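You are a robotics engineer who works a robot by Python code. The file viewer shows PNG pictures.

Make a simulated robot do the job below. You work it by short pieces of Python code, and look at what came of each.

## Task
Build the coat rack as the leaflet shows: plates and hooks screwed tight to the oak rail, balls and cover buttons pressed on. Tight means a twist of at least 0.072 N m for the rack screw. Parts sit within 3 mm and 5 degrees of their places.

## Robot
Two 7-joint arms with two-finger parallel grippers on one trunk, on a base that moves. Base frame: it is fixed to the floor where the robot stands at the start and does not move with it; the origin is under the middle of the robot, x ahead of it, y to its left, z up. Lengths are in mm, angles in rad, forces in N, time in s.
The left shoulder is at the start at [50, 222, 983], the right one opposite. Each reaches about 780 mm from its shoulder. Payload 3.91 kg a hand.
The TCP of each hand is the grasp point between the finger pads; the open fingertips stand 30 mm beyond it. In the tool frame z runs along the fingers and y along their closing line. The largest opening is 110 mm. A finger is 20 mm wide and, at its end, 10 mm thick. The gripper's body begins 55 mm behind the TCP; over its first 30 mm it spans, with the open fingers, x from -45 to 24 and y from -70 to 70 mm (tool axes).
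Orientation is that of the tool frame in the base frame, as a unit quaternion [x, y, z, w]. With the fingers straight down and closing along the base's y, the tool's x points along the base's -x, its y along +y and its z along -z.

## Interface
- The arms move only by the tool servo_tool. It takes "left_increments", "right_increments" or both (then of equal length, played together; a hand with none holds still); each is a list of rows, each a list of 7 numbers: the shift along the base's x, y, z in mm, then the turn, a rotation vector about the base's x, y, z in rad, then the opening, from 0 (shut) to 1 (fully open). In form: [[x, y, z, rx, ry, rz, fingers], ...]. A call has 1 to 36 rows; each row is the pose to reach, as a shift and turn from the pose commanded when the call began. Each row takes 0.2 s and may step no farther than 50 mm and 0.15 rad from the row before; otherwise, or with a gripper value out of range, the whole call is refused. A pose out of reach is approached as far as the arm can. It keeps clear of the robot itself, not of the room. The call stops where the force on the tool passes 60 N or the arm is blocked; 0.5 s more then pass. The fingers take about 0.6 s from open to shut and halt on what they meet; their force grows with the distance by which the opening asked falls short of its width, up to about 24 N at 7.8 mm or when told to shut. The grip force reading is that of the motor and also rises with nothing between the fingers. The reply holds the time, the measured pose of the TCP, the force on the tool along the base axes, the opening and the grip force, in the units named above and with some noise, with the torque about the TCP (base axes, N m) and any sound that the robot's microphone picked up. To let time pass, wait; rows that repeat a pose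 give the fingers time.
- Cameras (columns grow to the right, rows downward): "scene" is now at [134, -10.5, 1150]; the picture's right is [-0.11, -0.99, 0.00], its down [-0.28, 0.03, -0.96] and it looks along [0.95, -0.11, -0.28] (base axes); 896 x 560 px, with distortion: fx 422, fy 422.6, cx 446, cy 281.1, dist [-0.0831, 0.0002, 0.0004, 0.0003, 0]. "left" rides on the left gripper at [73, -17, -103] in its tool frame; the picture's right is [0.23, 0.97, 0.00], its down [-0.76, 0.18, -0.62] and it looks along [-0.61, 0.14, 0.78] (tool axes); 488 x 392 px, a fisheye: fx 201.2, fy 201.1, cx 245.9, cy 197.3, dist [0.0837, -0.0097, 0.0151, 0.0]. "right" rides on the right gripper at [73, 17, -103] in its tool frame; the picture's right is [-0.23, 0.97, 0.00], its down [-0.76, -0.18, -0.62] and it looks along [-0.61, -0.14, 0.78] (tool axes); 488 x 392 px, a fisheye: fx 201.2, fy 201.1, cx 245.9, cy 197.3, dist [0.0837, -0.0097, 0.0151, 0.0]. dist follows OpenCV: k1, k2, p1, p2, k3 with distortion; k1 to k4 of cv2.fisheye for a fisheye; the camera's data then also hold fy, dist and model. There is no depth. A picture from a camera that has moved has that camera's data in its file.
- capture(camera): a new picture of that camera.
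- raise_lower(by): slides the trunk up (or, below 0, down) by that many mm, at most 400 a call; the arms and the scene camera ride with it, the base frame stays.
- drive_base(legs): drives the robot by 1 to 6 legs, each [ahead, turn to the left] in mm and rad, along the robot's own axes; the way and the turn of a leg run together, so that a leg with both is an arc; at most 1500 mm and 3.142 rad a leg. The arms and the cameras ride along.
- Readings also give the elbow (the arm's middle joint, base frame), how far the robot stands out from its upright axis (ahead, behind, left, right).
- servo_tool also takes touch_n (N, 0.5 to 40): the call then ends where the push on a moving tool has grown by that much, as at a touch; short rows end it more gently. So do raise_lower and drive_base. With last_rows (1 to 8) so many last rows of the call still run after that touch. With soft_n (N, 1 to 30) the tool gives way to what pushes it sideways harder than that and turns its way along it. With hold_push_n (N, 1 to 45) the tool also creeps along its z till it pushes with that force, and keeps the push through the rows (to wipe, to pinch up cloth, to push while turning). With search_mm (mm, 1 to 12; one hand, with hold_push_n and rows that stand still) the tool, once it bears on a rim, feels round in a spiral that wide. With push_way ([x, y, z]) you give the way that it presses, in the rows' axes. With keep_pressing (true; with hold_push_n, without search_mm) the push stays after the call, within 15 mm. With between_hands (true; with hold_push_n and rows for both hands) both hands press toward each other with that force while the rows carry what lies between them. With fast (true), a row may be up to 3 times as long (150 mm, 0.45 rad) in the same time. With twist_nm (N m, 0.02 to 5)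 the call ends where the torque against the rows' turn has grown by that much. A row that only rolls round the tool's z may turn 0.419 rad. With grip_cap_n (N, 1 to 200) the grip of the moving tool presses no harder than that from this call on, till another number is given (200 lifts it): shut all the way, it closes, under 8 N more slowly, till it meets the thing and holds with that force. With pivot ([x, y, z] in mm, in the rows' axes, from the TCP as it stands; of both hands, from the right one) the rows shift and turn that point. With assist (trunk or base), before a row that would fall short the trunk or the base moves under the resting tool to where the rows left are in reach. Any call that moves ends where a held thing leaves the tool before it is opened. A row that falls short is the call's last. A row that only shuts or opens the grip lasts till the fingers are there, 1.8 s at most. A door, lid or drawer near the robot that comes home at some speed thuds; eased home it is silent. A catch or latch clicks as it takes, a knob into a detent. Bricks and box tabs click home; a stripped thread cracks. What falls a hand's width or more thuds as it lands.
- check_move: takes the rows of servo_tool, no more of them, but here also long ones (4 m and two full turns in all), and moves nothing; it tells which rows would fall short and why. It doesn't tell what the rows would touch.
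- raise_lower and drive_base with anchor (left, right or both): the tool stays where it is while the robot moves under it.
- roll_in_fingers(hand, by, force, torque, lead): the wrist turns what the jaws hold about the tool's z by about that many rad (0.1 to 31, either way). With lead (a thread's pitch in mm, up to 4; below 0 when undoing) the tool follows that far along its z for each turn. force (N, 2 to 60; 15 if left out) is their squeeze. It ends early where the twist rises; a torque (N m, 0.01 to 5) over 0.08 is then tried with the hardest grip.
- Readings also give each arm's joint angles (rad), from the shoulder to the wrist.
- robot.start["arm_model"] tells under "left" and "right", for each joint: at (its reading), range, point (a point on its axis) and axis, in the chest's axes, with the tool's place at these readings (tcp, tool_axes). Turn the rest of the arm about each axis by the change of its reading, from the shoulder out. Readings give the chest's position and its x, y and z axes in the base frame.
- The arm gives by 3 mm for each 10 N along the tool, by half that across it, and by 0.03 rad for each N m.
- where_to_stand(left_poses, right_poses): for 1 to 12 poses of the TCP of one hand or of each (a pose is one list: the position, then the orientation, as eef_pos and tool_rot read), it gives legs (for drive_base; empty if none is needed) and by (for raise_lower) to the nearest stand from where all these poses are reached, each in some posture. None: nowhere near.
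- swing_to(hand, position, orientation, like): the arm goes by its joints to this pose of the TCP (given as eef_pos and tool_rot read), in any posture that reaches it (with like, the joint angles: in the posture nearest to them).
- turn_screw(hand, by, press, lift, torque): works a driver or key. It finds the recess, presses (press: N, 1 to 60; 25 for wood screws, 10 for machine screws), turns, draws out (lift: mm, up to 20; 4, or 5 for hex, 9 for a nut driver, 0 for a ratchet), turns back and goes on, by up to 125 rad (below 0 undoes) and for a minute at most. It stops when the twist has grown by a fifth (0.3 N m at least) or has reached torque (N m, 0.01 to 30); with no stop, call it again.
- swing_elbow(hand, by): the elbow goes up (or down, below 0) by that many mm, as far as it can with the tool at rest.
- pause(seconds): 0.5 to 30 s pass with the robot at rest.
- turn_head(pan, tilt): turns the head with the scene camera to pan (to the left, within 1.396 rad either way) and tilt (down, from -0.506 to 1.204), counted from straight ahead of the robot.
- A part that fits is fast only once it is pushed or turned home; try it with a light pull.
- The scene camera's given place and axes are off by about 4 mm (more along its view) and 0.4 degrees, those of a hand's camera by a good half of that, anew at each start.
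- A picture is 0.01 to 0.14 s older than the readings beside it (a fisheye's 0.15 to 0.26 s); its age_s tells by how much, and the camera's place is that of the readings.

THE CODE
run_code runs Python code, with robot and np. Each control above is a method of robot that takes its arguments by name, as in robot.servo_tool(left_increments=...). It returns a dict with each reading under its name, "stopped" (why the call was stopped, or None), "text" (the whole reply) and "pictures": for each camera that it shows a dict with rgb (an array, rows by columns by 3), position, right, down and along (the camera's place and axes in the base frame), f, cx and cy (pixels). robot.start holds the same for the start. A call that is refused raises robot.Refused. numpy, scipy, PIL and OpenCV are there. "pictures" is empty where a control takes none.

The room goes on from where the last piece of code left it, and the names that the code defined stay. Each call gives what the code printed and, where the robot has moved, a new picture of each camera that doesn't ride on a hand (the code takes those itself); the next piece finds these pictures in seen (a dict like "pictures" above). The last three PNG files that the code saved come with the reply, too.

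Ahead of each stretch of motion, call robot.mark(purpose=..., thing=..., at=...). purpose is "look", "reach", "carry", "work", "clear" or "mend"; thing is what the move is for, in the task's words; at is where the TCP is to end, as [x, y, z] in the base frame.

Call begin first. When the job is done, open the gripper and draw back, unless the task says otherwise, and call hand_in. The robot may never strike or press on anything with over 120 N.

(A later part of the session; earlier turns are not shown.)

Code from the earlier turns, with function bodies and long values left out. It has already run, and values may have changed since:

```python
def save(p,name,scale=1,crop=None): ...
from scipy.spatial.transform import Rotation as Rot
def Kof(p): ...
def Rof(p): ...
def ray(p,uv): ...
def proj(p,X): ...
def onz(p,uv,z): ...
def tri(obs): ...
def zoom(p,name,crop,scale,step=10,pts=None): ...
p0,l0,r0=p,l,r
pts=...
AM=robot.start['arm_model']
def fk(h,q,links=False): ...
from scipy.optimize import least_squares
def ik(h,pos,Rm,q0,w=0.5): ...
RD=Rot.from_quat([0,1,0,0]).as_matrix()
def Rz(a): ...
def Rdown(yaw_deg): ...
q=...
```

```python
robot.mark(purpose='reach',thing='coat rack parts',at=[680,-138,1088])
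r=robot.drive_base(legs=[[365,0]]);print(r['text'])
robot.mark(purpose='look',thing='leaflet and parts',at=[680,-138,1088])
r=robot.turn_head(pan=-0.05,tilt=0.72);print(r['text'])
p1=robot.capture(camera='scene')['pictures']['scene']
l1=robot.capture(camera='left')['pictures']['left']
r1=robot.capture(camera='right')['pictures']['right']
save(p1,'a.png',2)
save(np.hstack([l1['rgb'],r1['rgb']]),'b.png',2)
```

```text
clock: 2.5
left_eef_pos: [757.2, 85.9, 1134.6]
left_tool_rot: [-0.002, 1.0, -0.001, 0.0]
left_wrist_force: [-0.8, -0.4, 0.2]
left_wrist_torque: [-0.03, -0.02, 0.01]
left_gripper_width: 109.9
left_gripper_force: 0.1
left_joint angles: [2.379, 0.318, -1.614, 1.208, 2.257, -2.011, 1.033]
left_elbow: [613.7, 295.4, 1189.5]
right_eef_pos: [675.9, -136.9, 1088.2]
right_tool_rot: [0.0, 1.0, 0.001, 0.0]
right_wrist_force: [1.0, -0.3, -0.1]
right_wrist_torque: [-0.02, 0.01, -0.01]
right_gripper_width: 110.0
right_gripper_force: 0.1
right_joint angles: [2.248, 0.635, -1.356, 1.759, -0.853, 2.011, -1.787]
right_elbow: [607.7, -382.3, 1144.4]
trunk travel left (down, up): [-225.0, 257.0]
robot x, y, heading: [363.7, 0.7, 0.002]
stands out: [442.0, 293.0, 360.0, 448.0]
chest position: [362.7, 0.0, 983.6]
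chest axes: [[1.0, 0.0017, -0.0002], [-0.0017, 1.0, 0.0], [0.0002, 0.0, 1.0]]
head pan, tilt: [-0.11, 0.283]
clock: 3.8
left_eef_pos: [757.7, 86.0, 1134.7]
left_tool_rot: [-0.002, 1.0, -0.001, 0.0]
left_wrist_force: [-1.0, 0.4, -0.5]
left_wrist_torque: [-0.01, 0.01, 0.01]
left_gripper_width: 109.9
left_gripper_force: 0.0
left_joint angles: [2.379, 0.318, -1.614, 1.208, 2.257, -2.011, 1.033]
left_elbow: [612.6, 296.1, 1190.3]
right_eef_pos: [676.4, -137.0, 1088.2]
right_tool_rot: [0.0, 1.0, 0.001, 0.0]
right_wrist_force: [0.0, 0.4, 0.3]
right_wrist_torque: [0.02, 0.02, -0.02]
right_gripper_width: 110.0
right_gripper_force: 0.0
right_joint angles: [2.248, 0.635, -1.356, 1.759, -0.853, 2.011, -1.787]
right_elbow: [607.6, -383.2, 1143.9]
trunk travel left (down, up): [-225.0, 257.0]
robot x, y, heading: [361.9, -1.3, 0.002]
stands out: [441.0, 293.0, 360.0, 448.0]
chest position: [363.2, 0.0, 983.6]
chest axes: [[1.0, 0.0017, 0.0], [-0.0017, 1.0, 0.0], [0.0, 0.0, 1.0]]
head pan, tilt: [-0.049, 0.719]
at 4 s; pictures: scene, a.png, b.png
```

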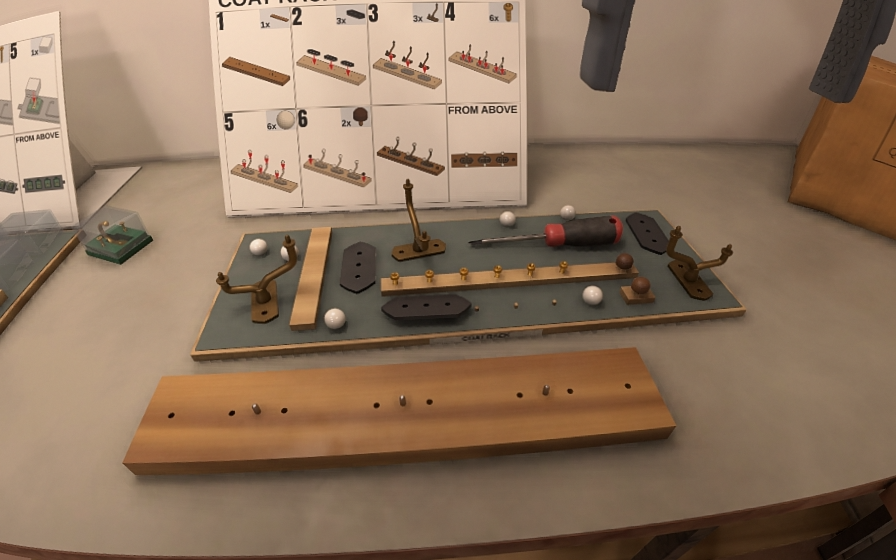

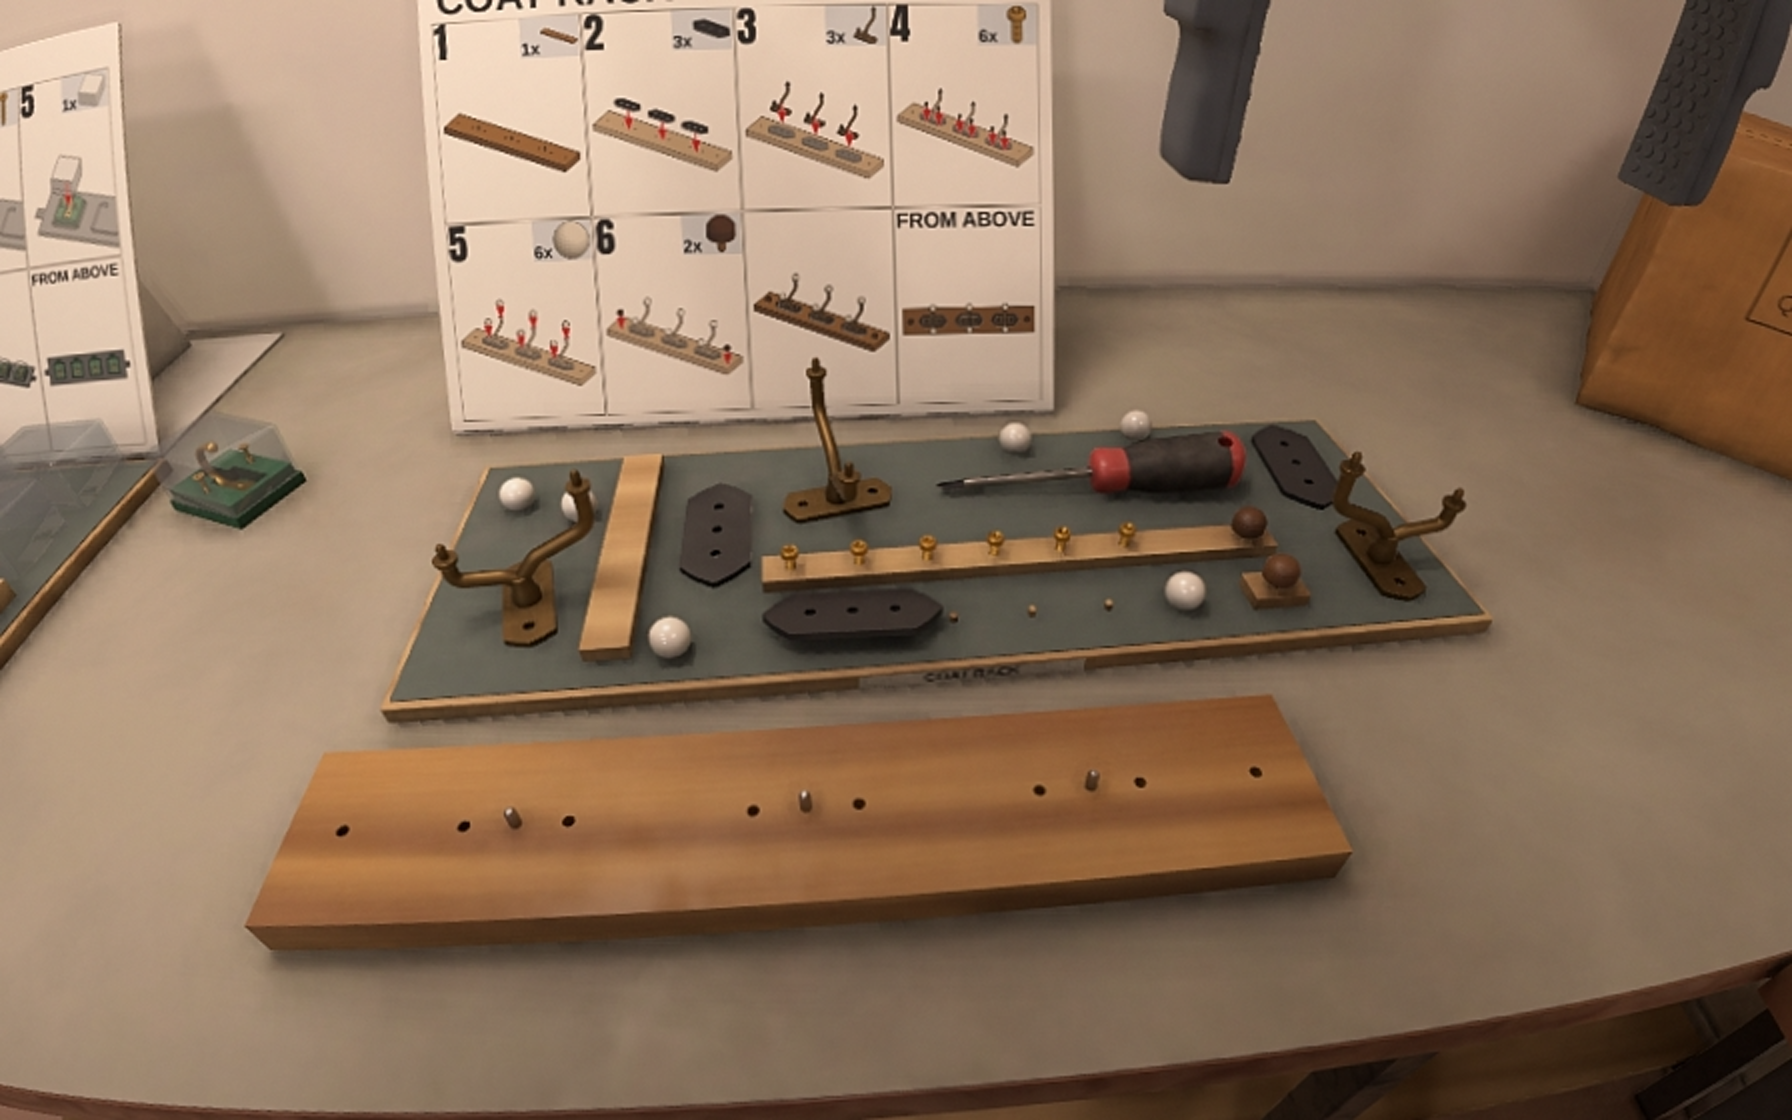

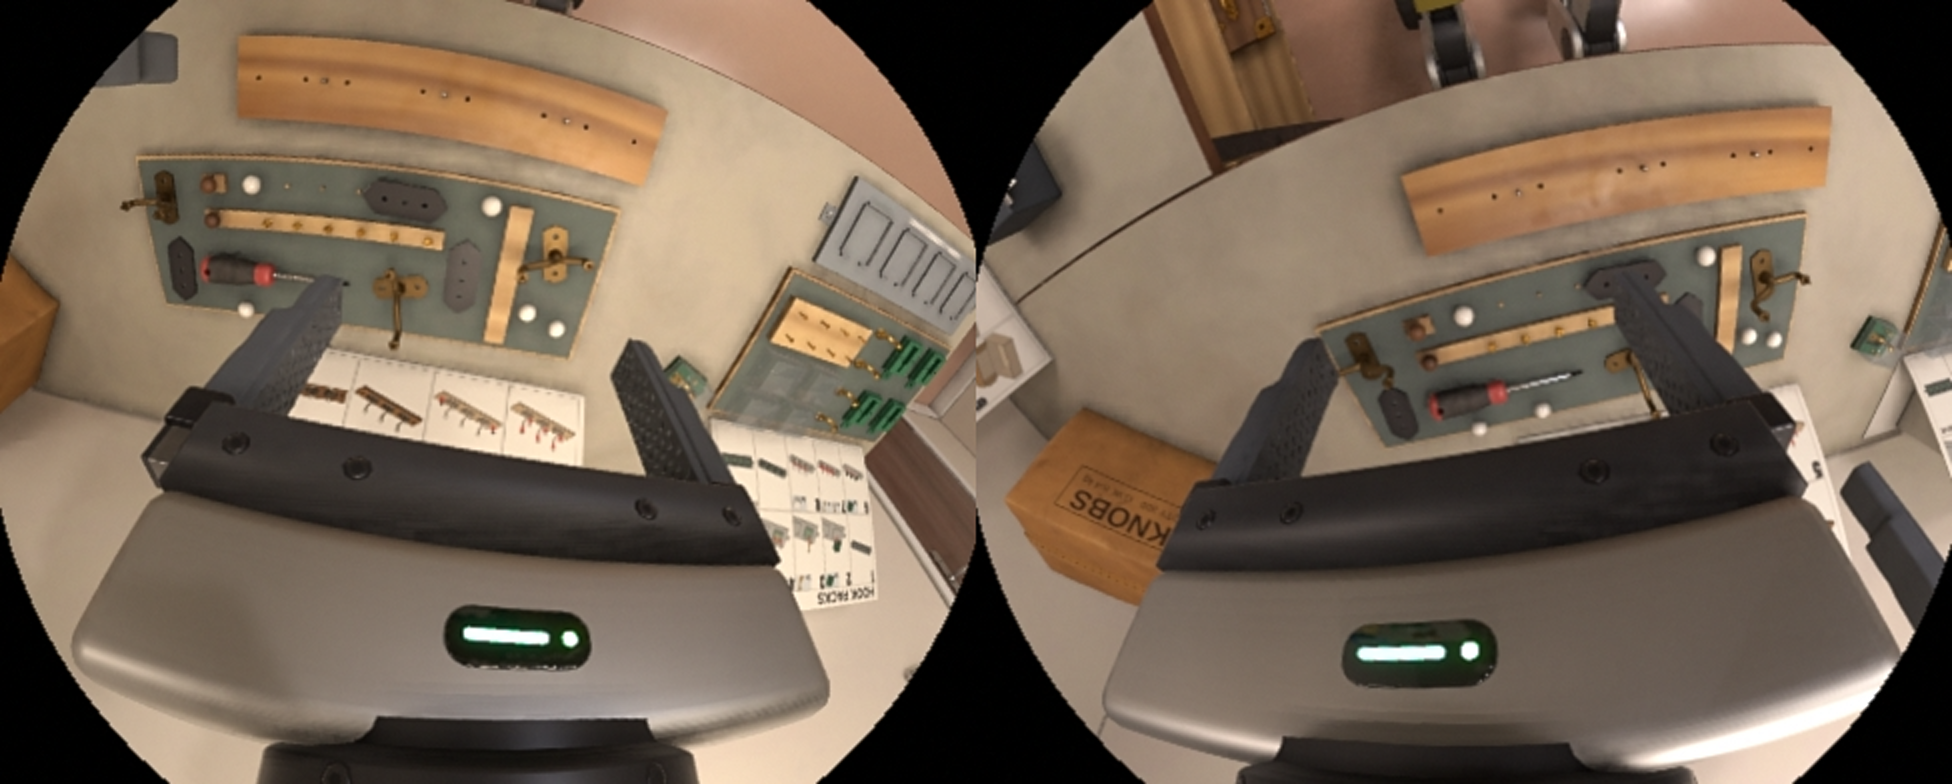

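```python
def cap(cam,n=4):
    ps=[robot.capture(camera=cam)['pictures'][cam] for _ in range(n)]
    p=dict(ps[-1]);p['rgb']=np.mean([q['rgb'].astype(float) for q in ps],0).round().astype(np.uint8)
    for k in('position','right','down','along'): p[k]=np.mean([q[k] for q in ps],0)
    U,_,Vt=np.linalg.svd(Rof(p));R=U@Vt;p['right'],p['down'],p['along']=R.T
    p['pstd']=np.std([q['position'] for q in ps],0)
    return p
p1=cap('scene',6);l1=cap('left',6);r1=cap('right',6)
print(p1['pstd'],l1['pstd'],r1['pstd'],p1['position'],l1['position'],r1['position'])
zoom(p1,'a.png',(210,0,530,110),6)
zoom(p1,'b.png',(215,100,535,215),6)
zoom(p1,'c.png',(370,120,530,190),12)
```

```text
[0. 0. 0.] [0. 0. 0.] [0. 0. 0.] [ 488.9   -3.9 1110.2] [ 685.5   68.6 1239. ] [ 604.1 -119.5 1191.4]
at 4 s; pictures: a.png, b.png, c.png
```

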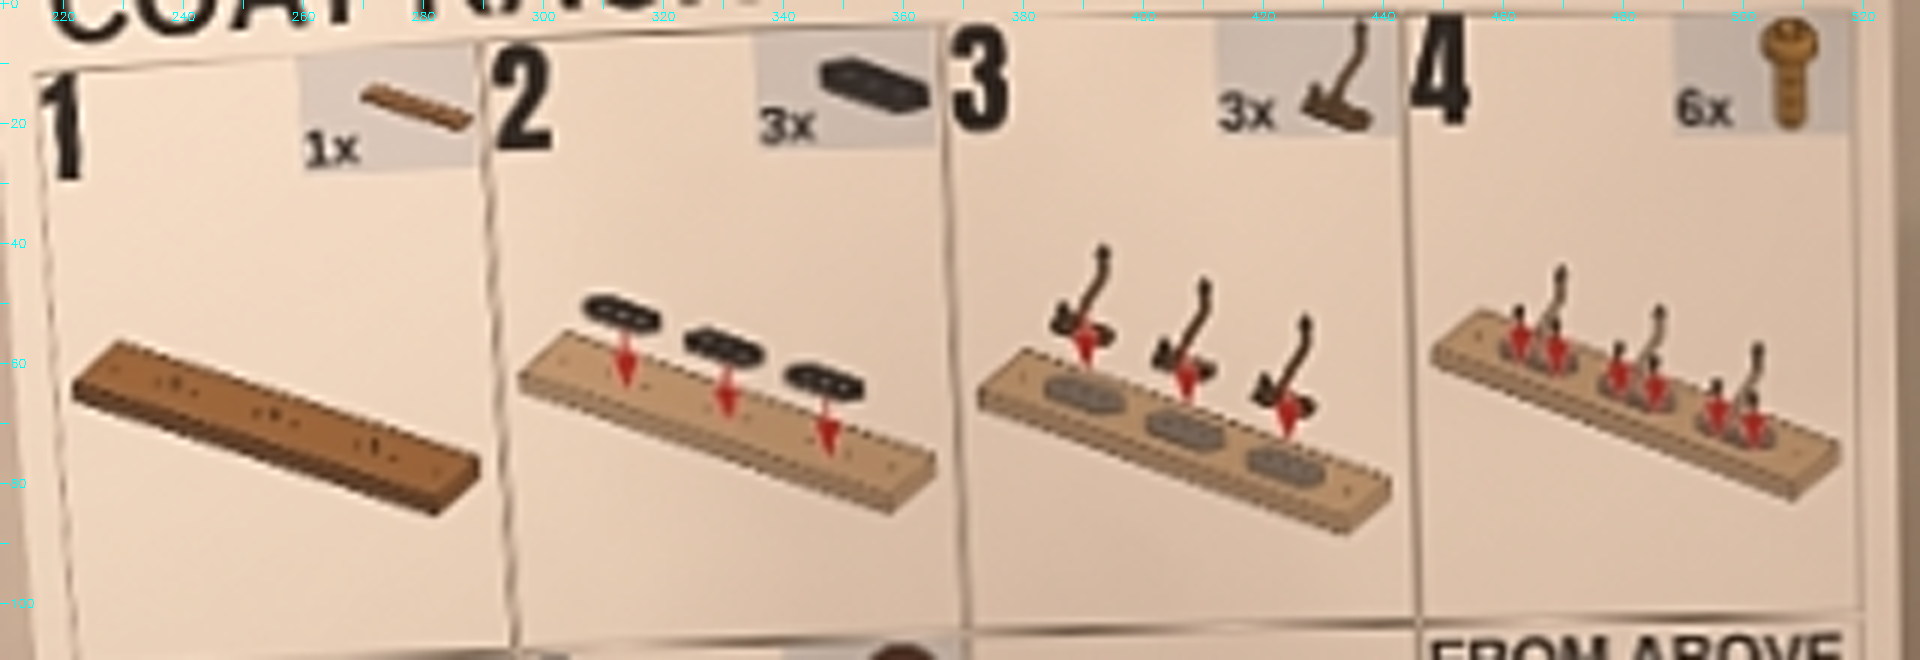

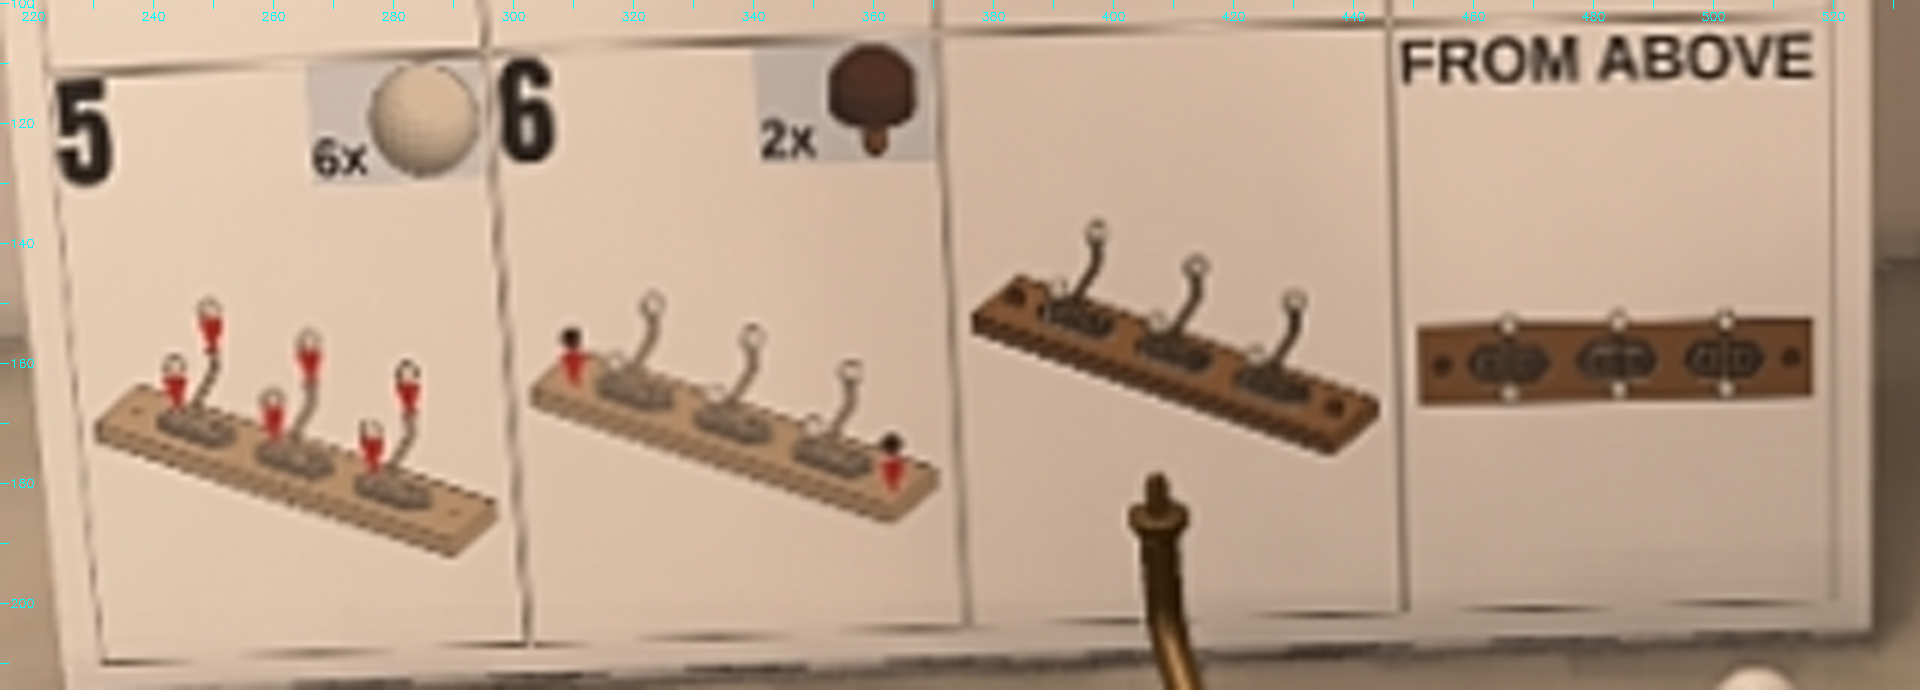

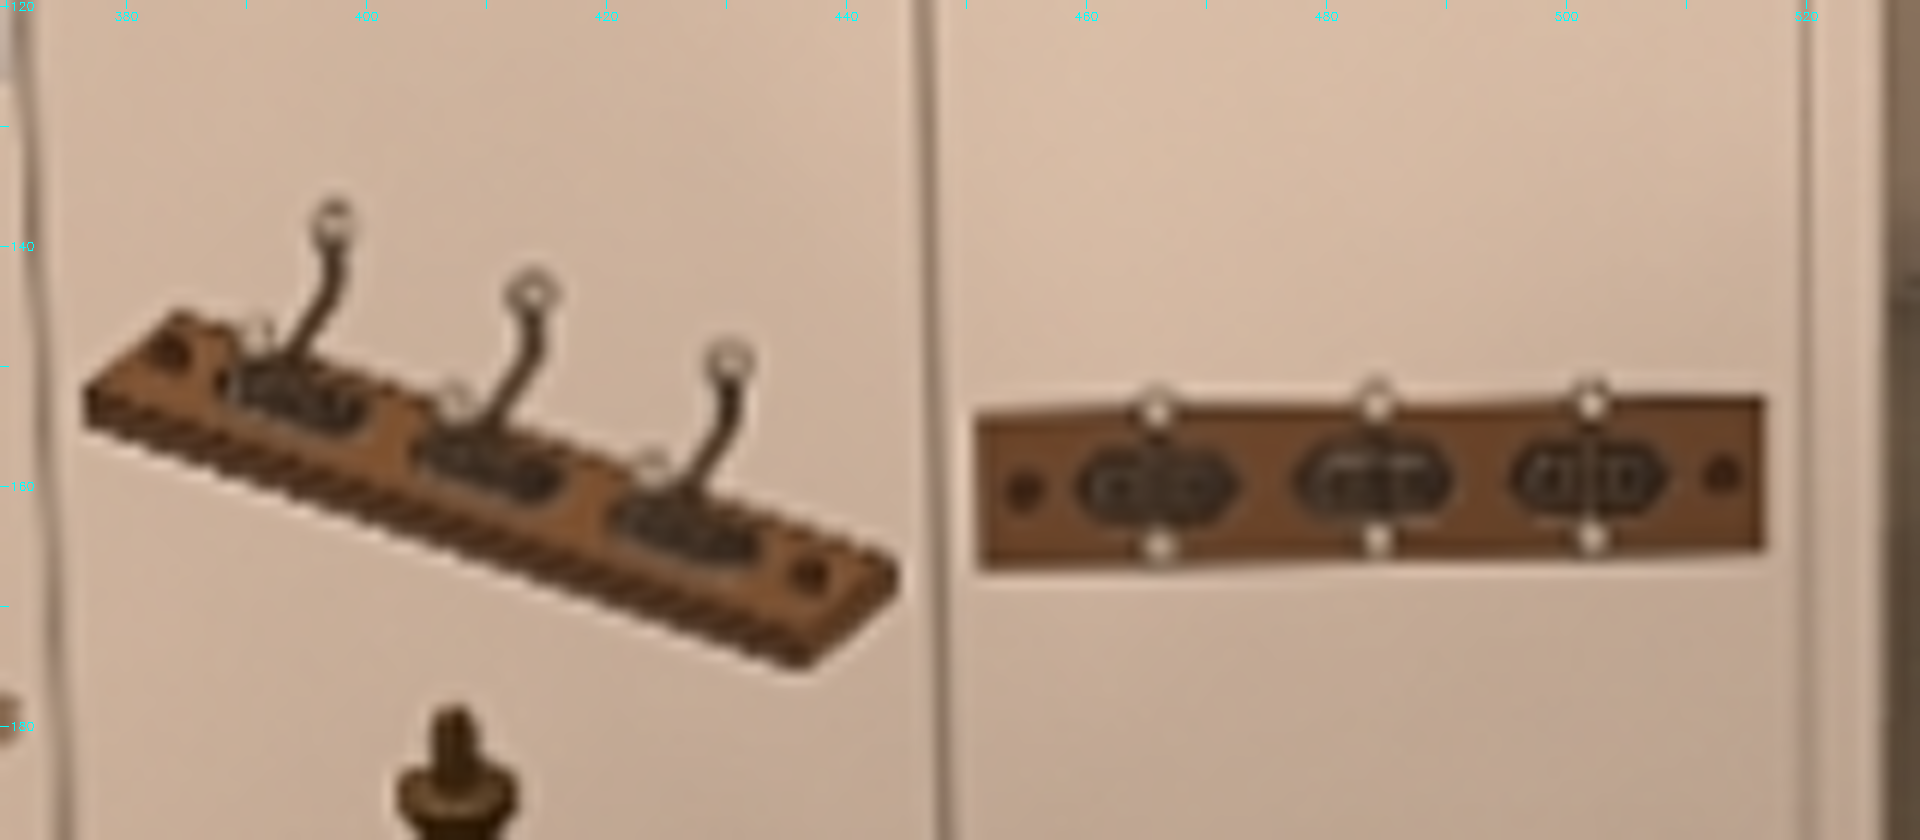

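```python
zoom(p1,'a.png',(185,215,385,365),8)
zoom(p1,'b.png',(370,170,570,335),8)
zoom(p1,'c.png',(550,195,750,325),8)
```

```text
at 4 s; pictures: a.png, b.png, c.png
```

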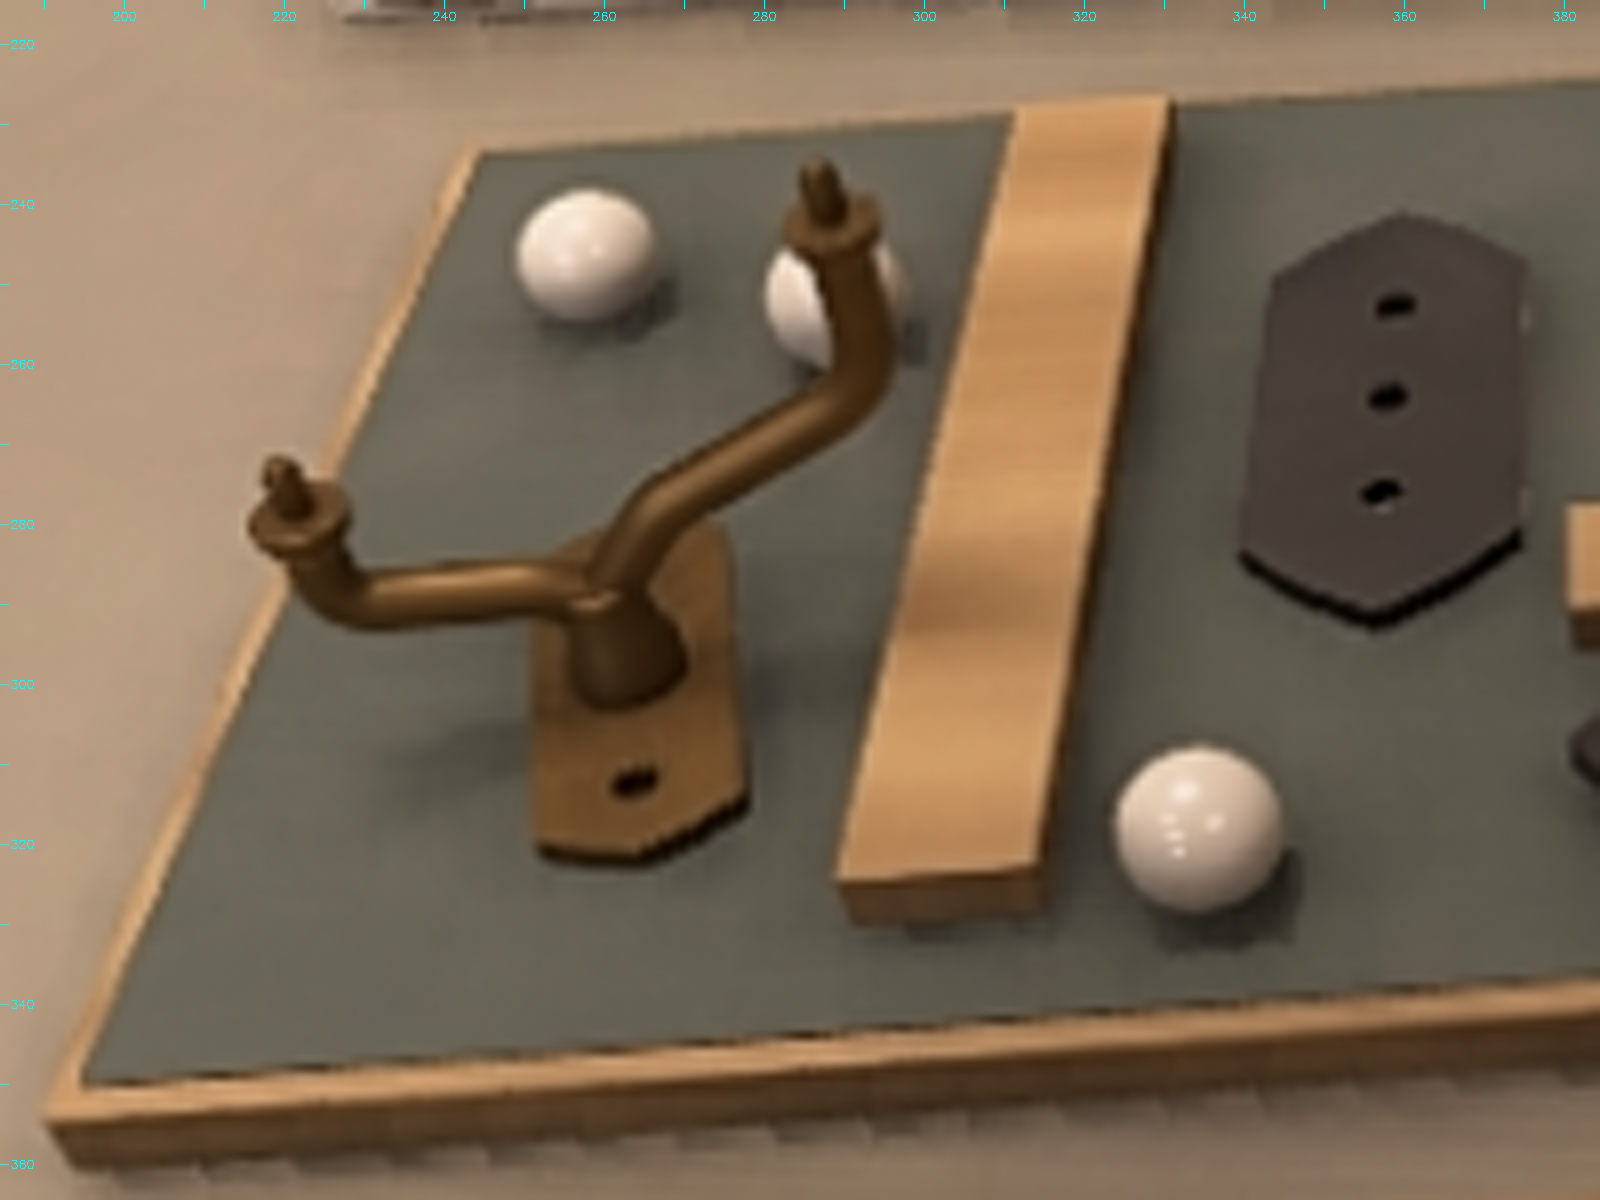

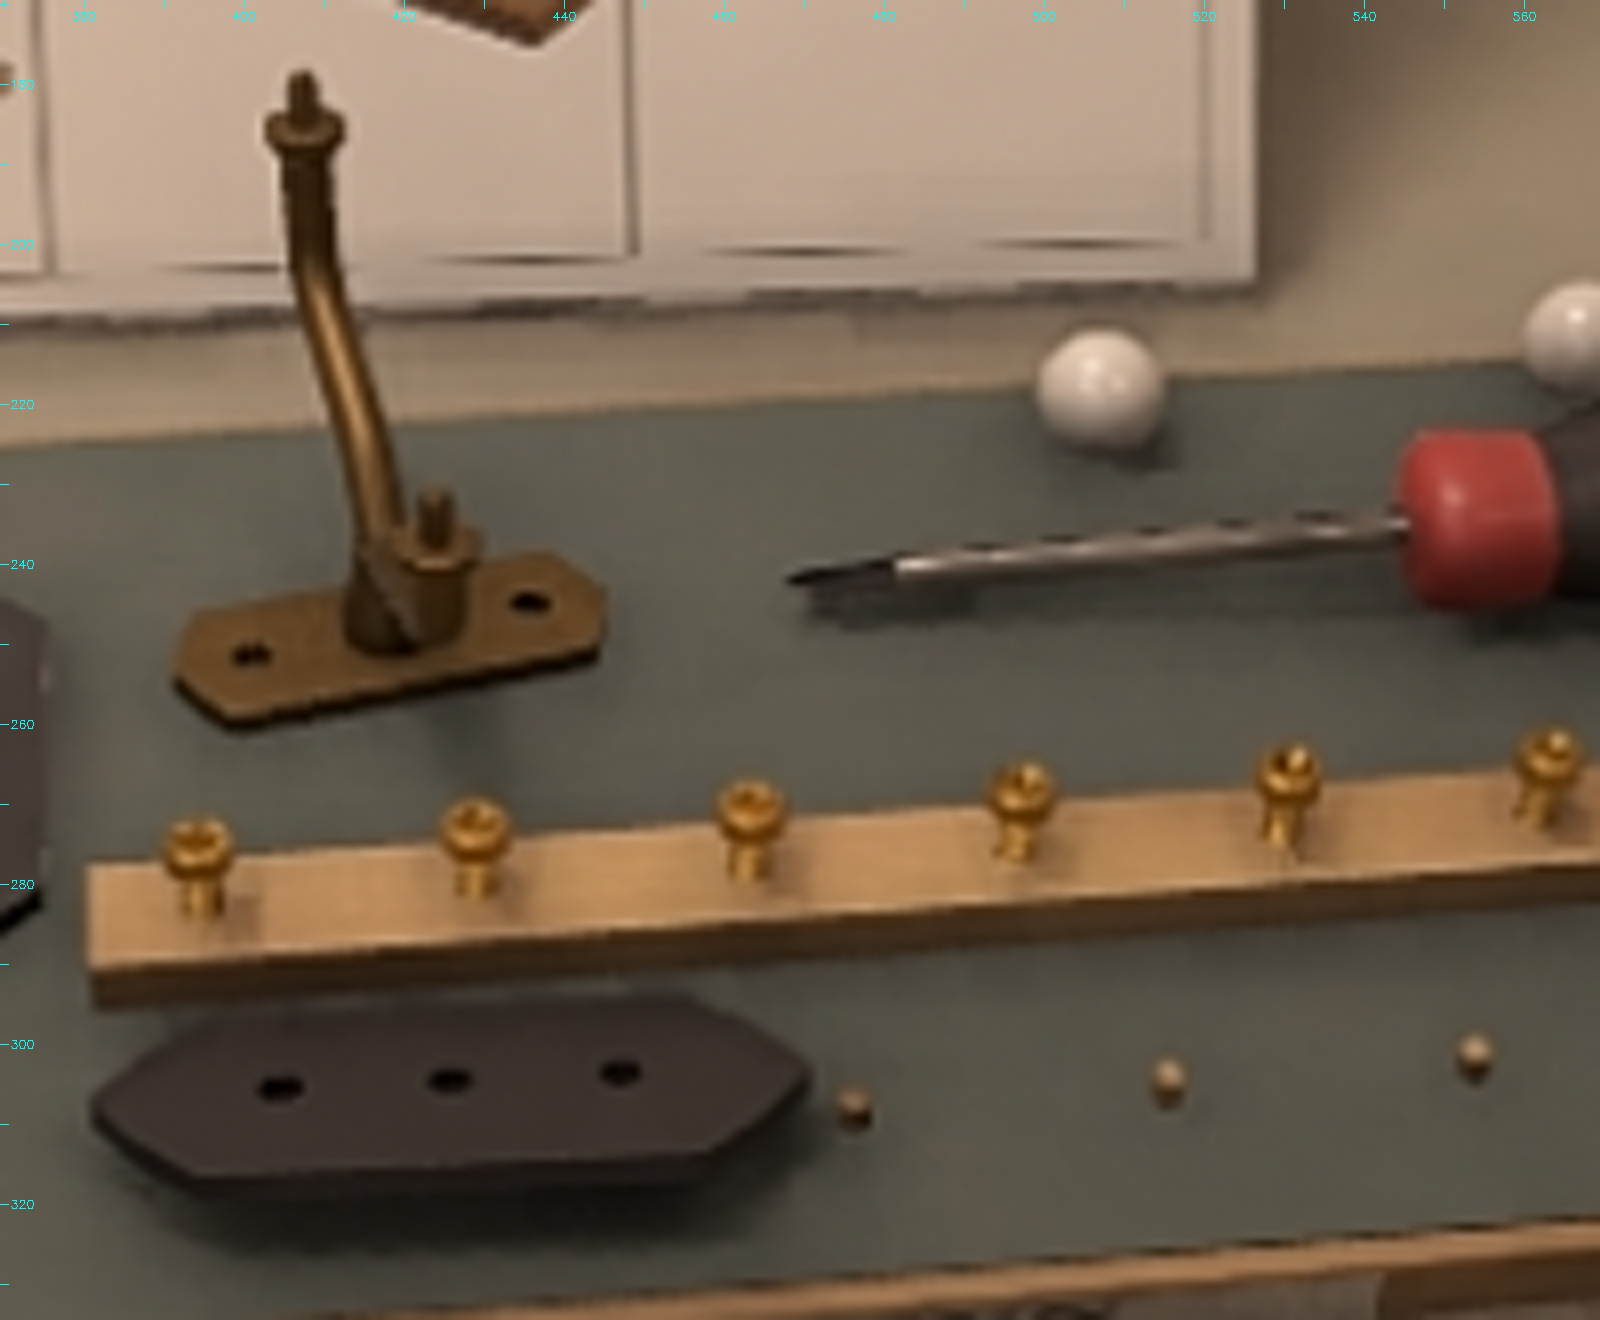

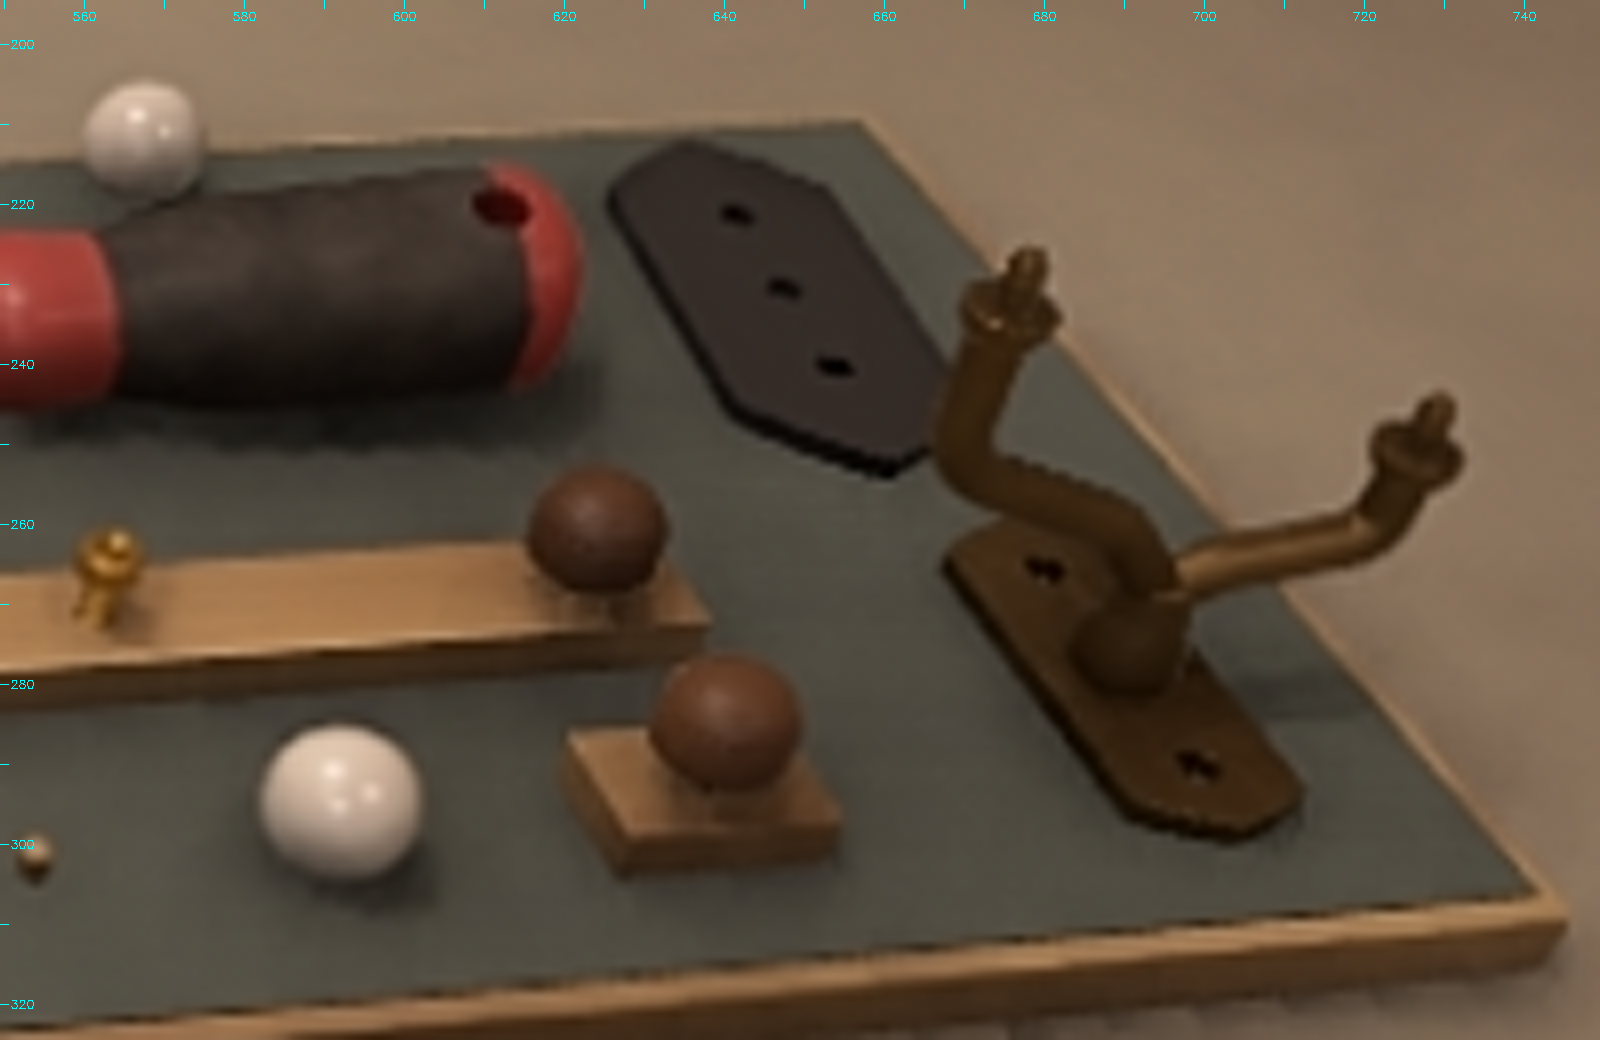

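```python
zoom(l1,'a.png',(55,10,195,170),9)
zoom(l1,'b.png',(180,25,340,185),9)
zoom(r1,'c.png',(160,45,430,230),7)
print(robot.capture(camera='left')['text'])
```

```text
taken
at 4 s; pictures: a.png, b.png, c.png
```

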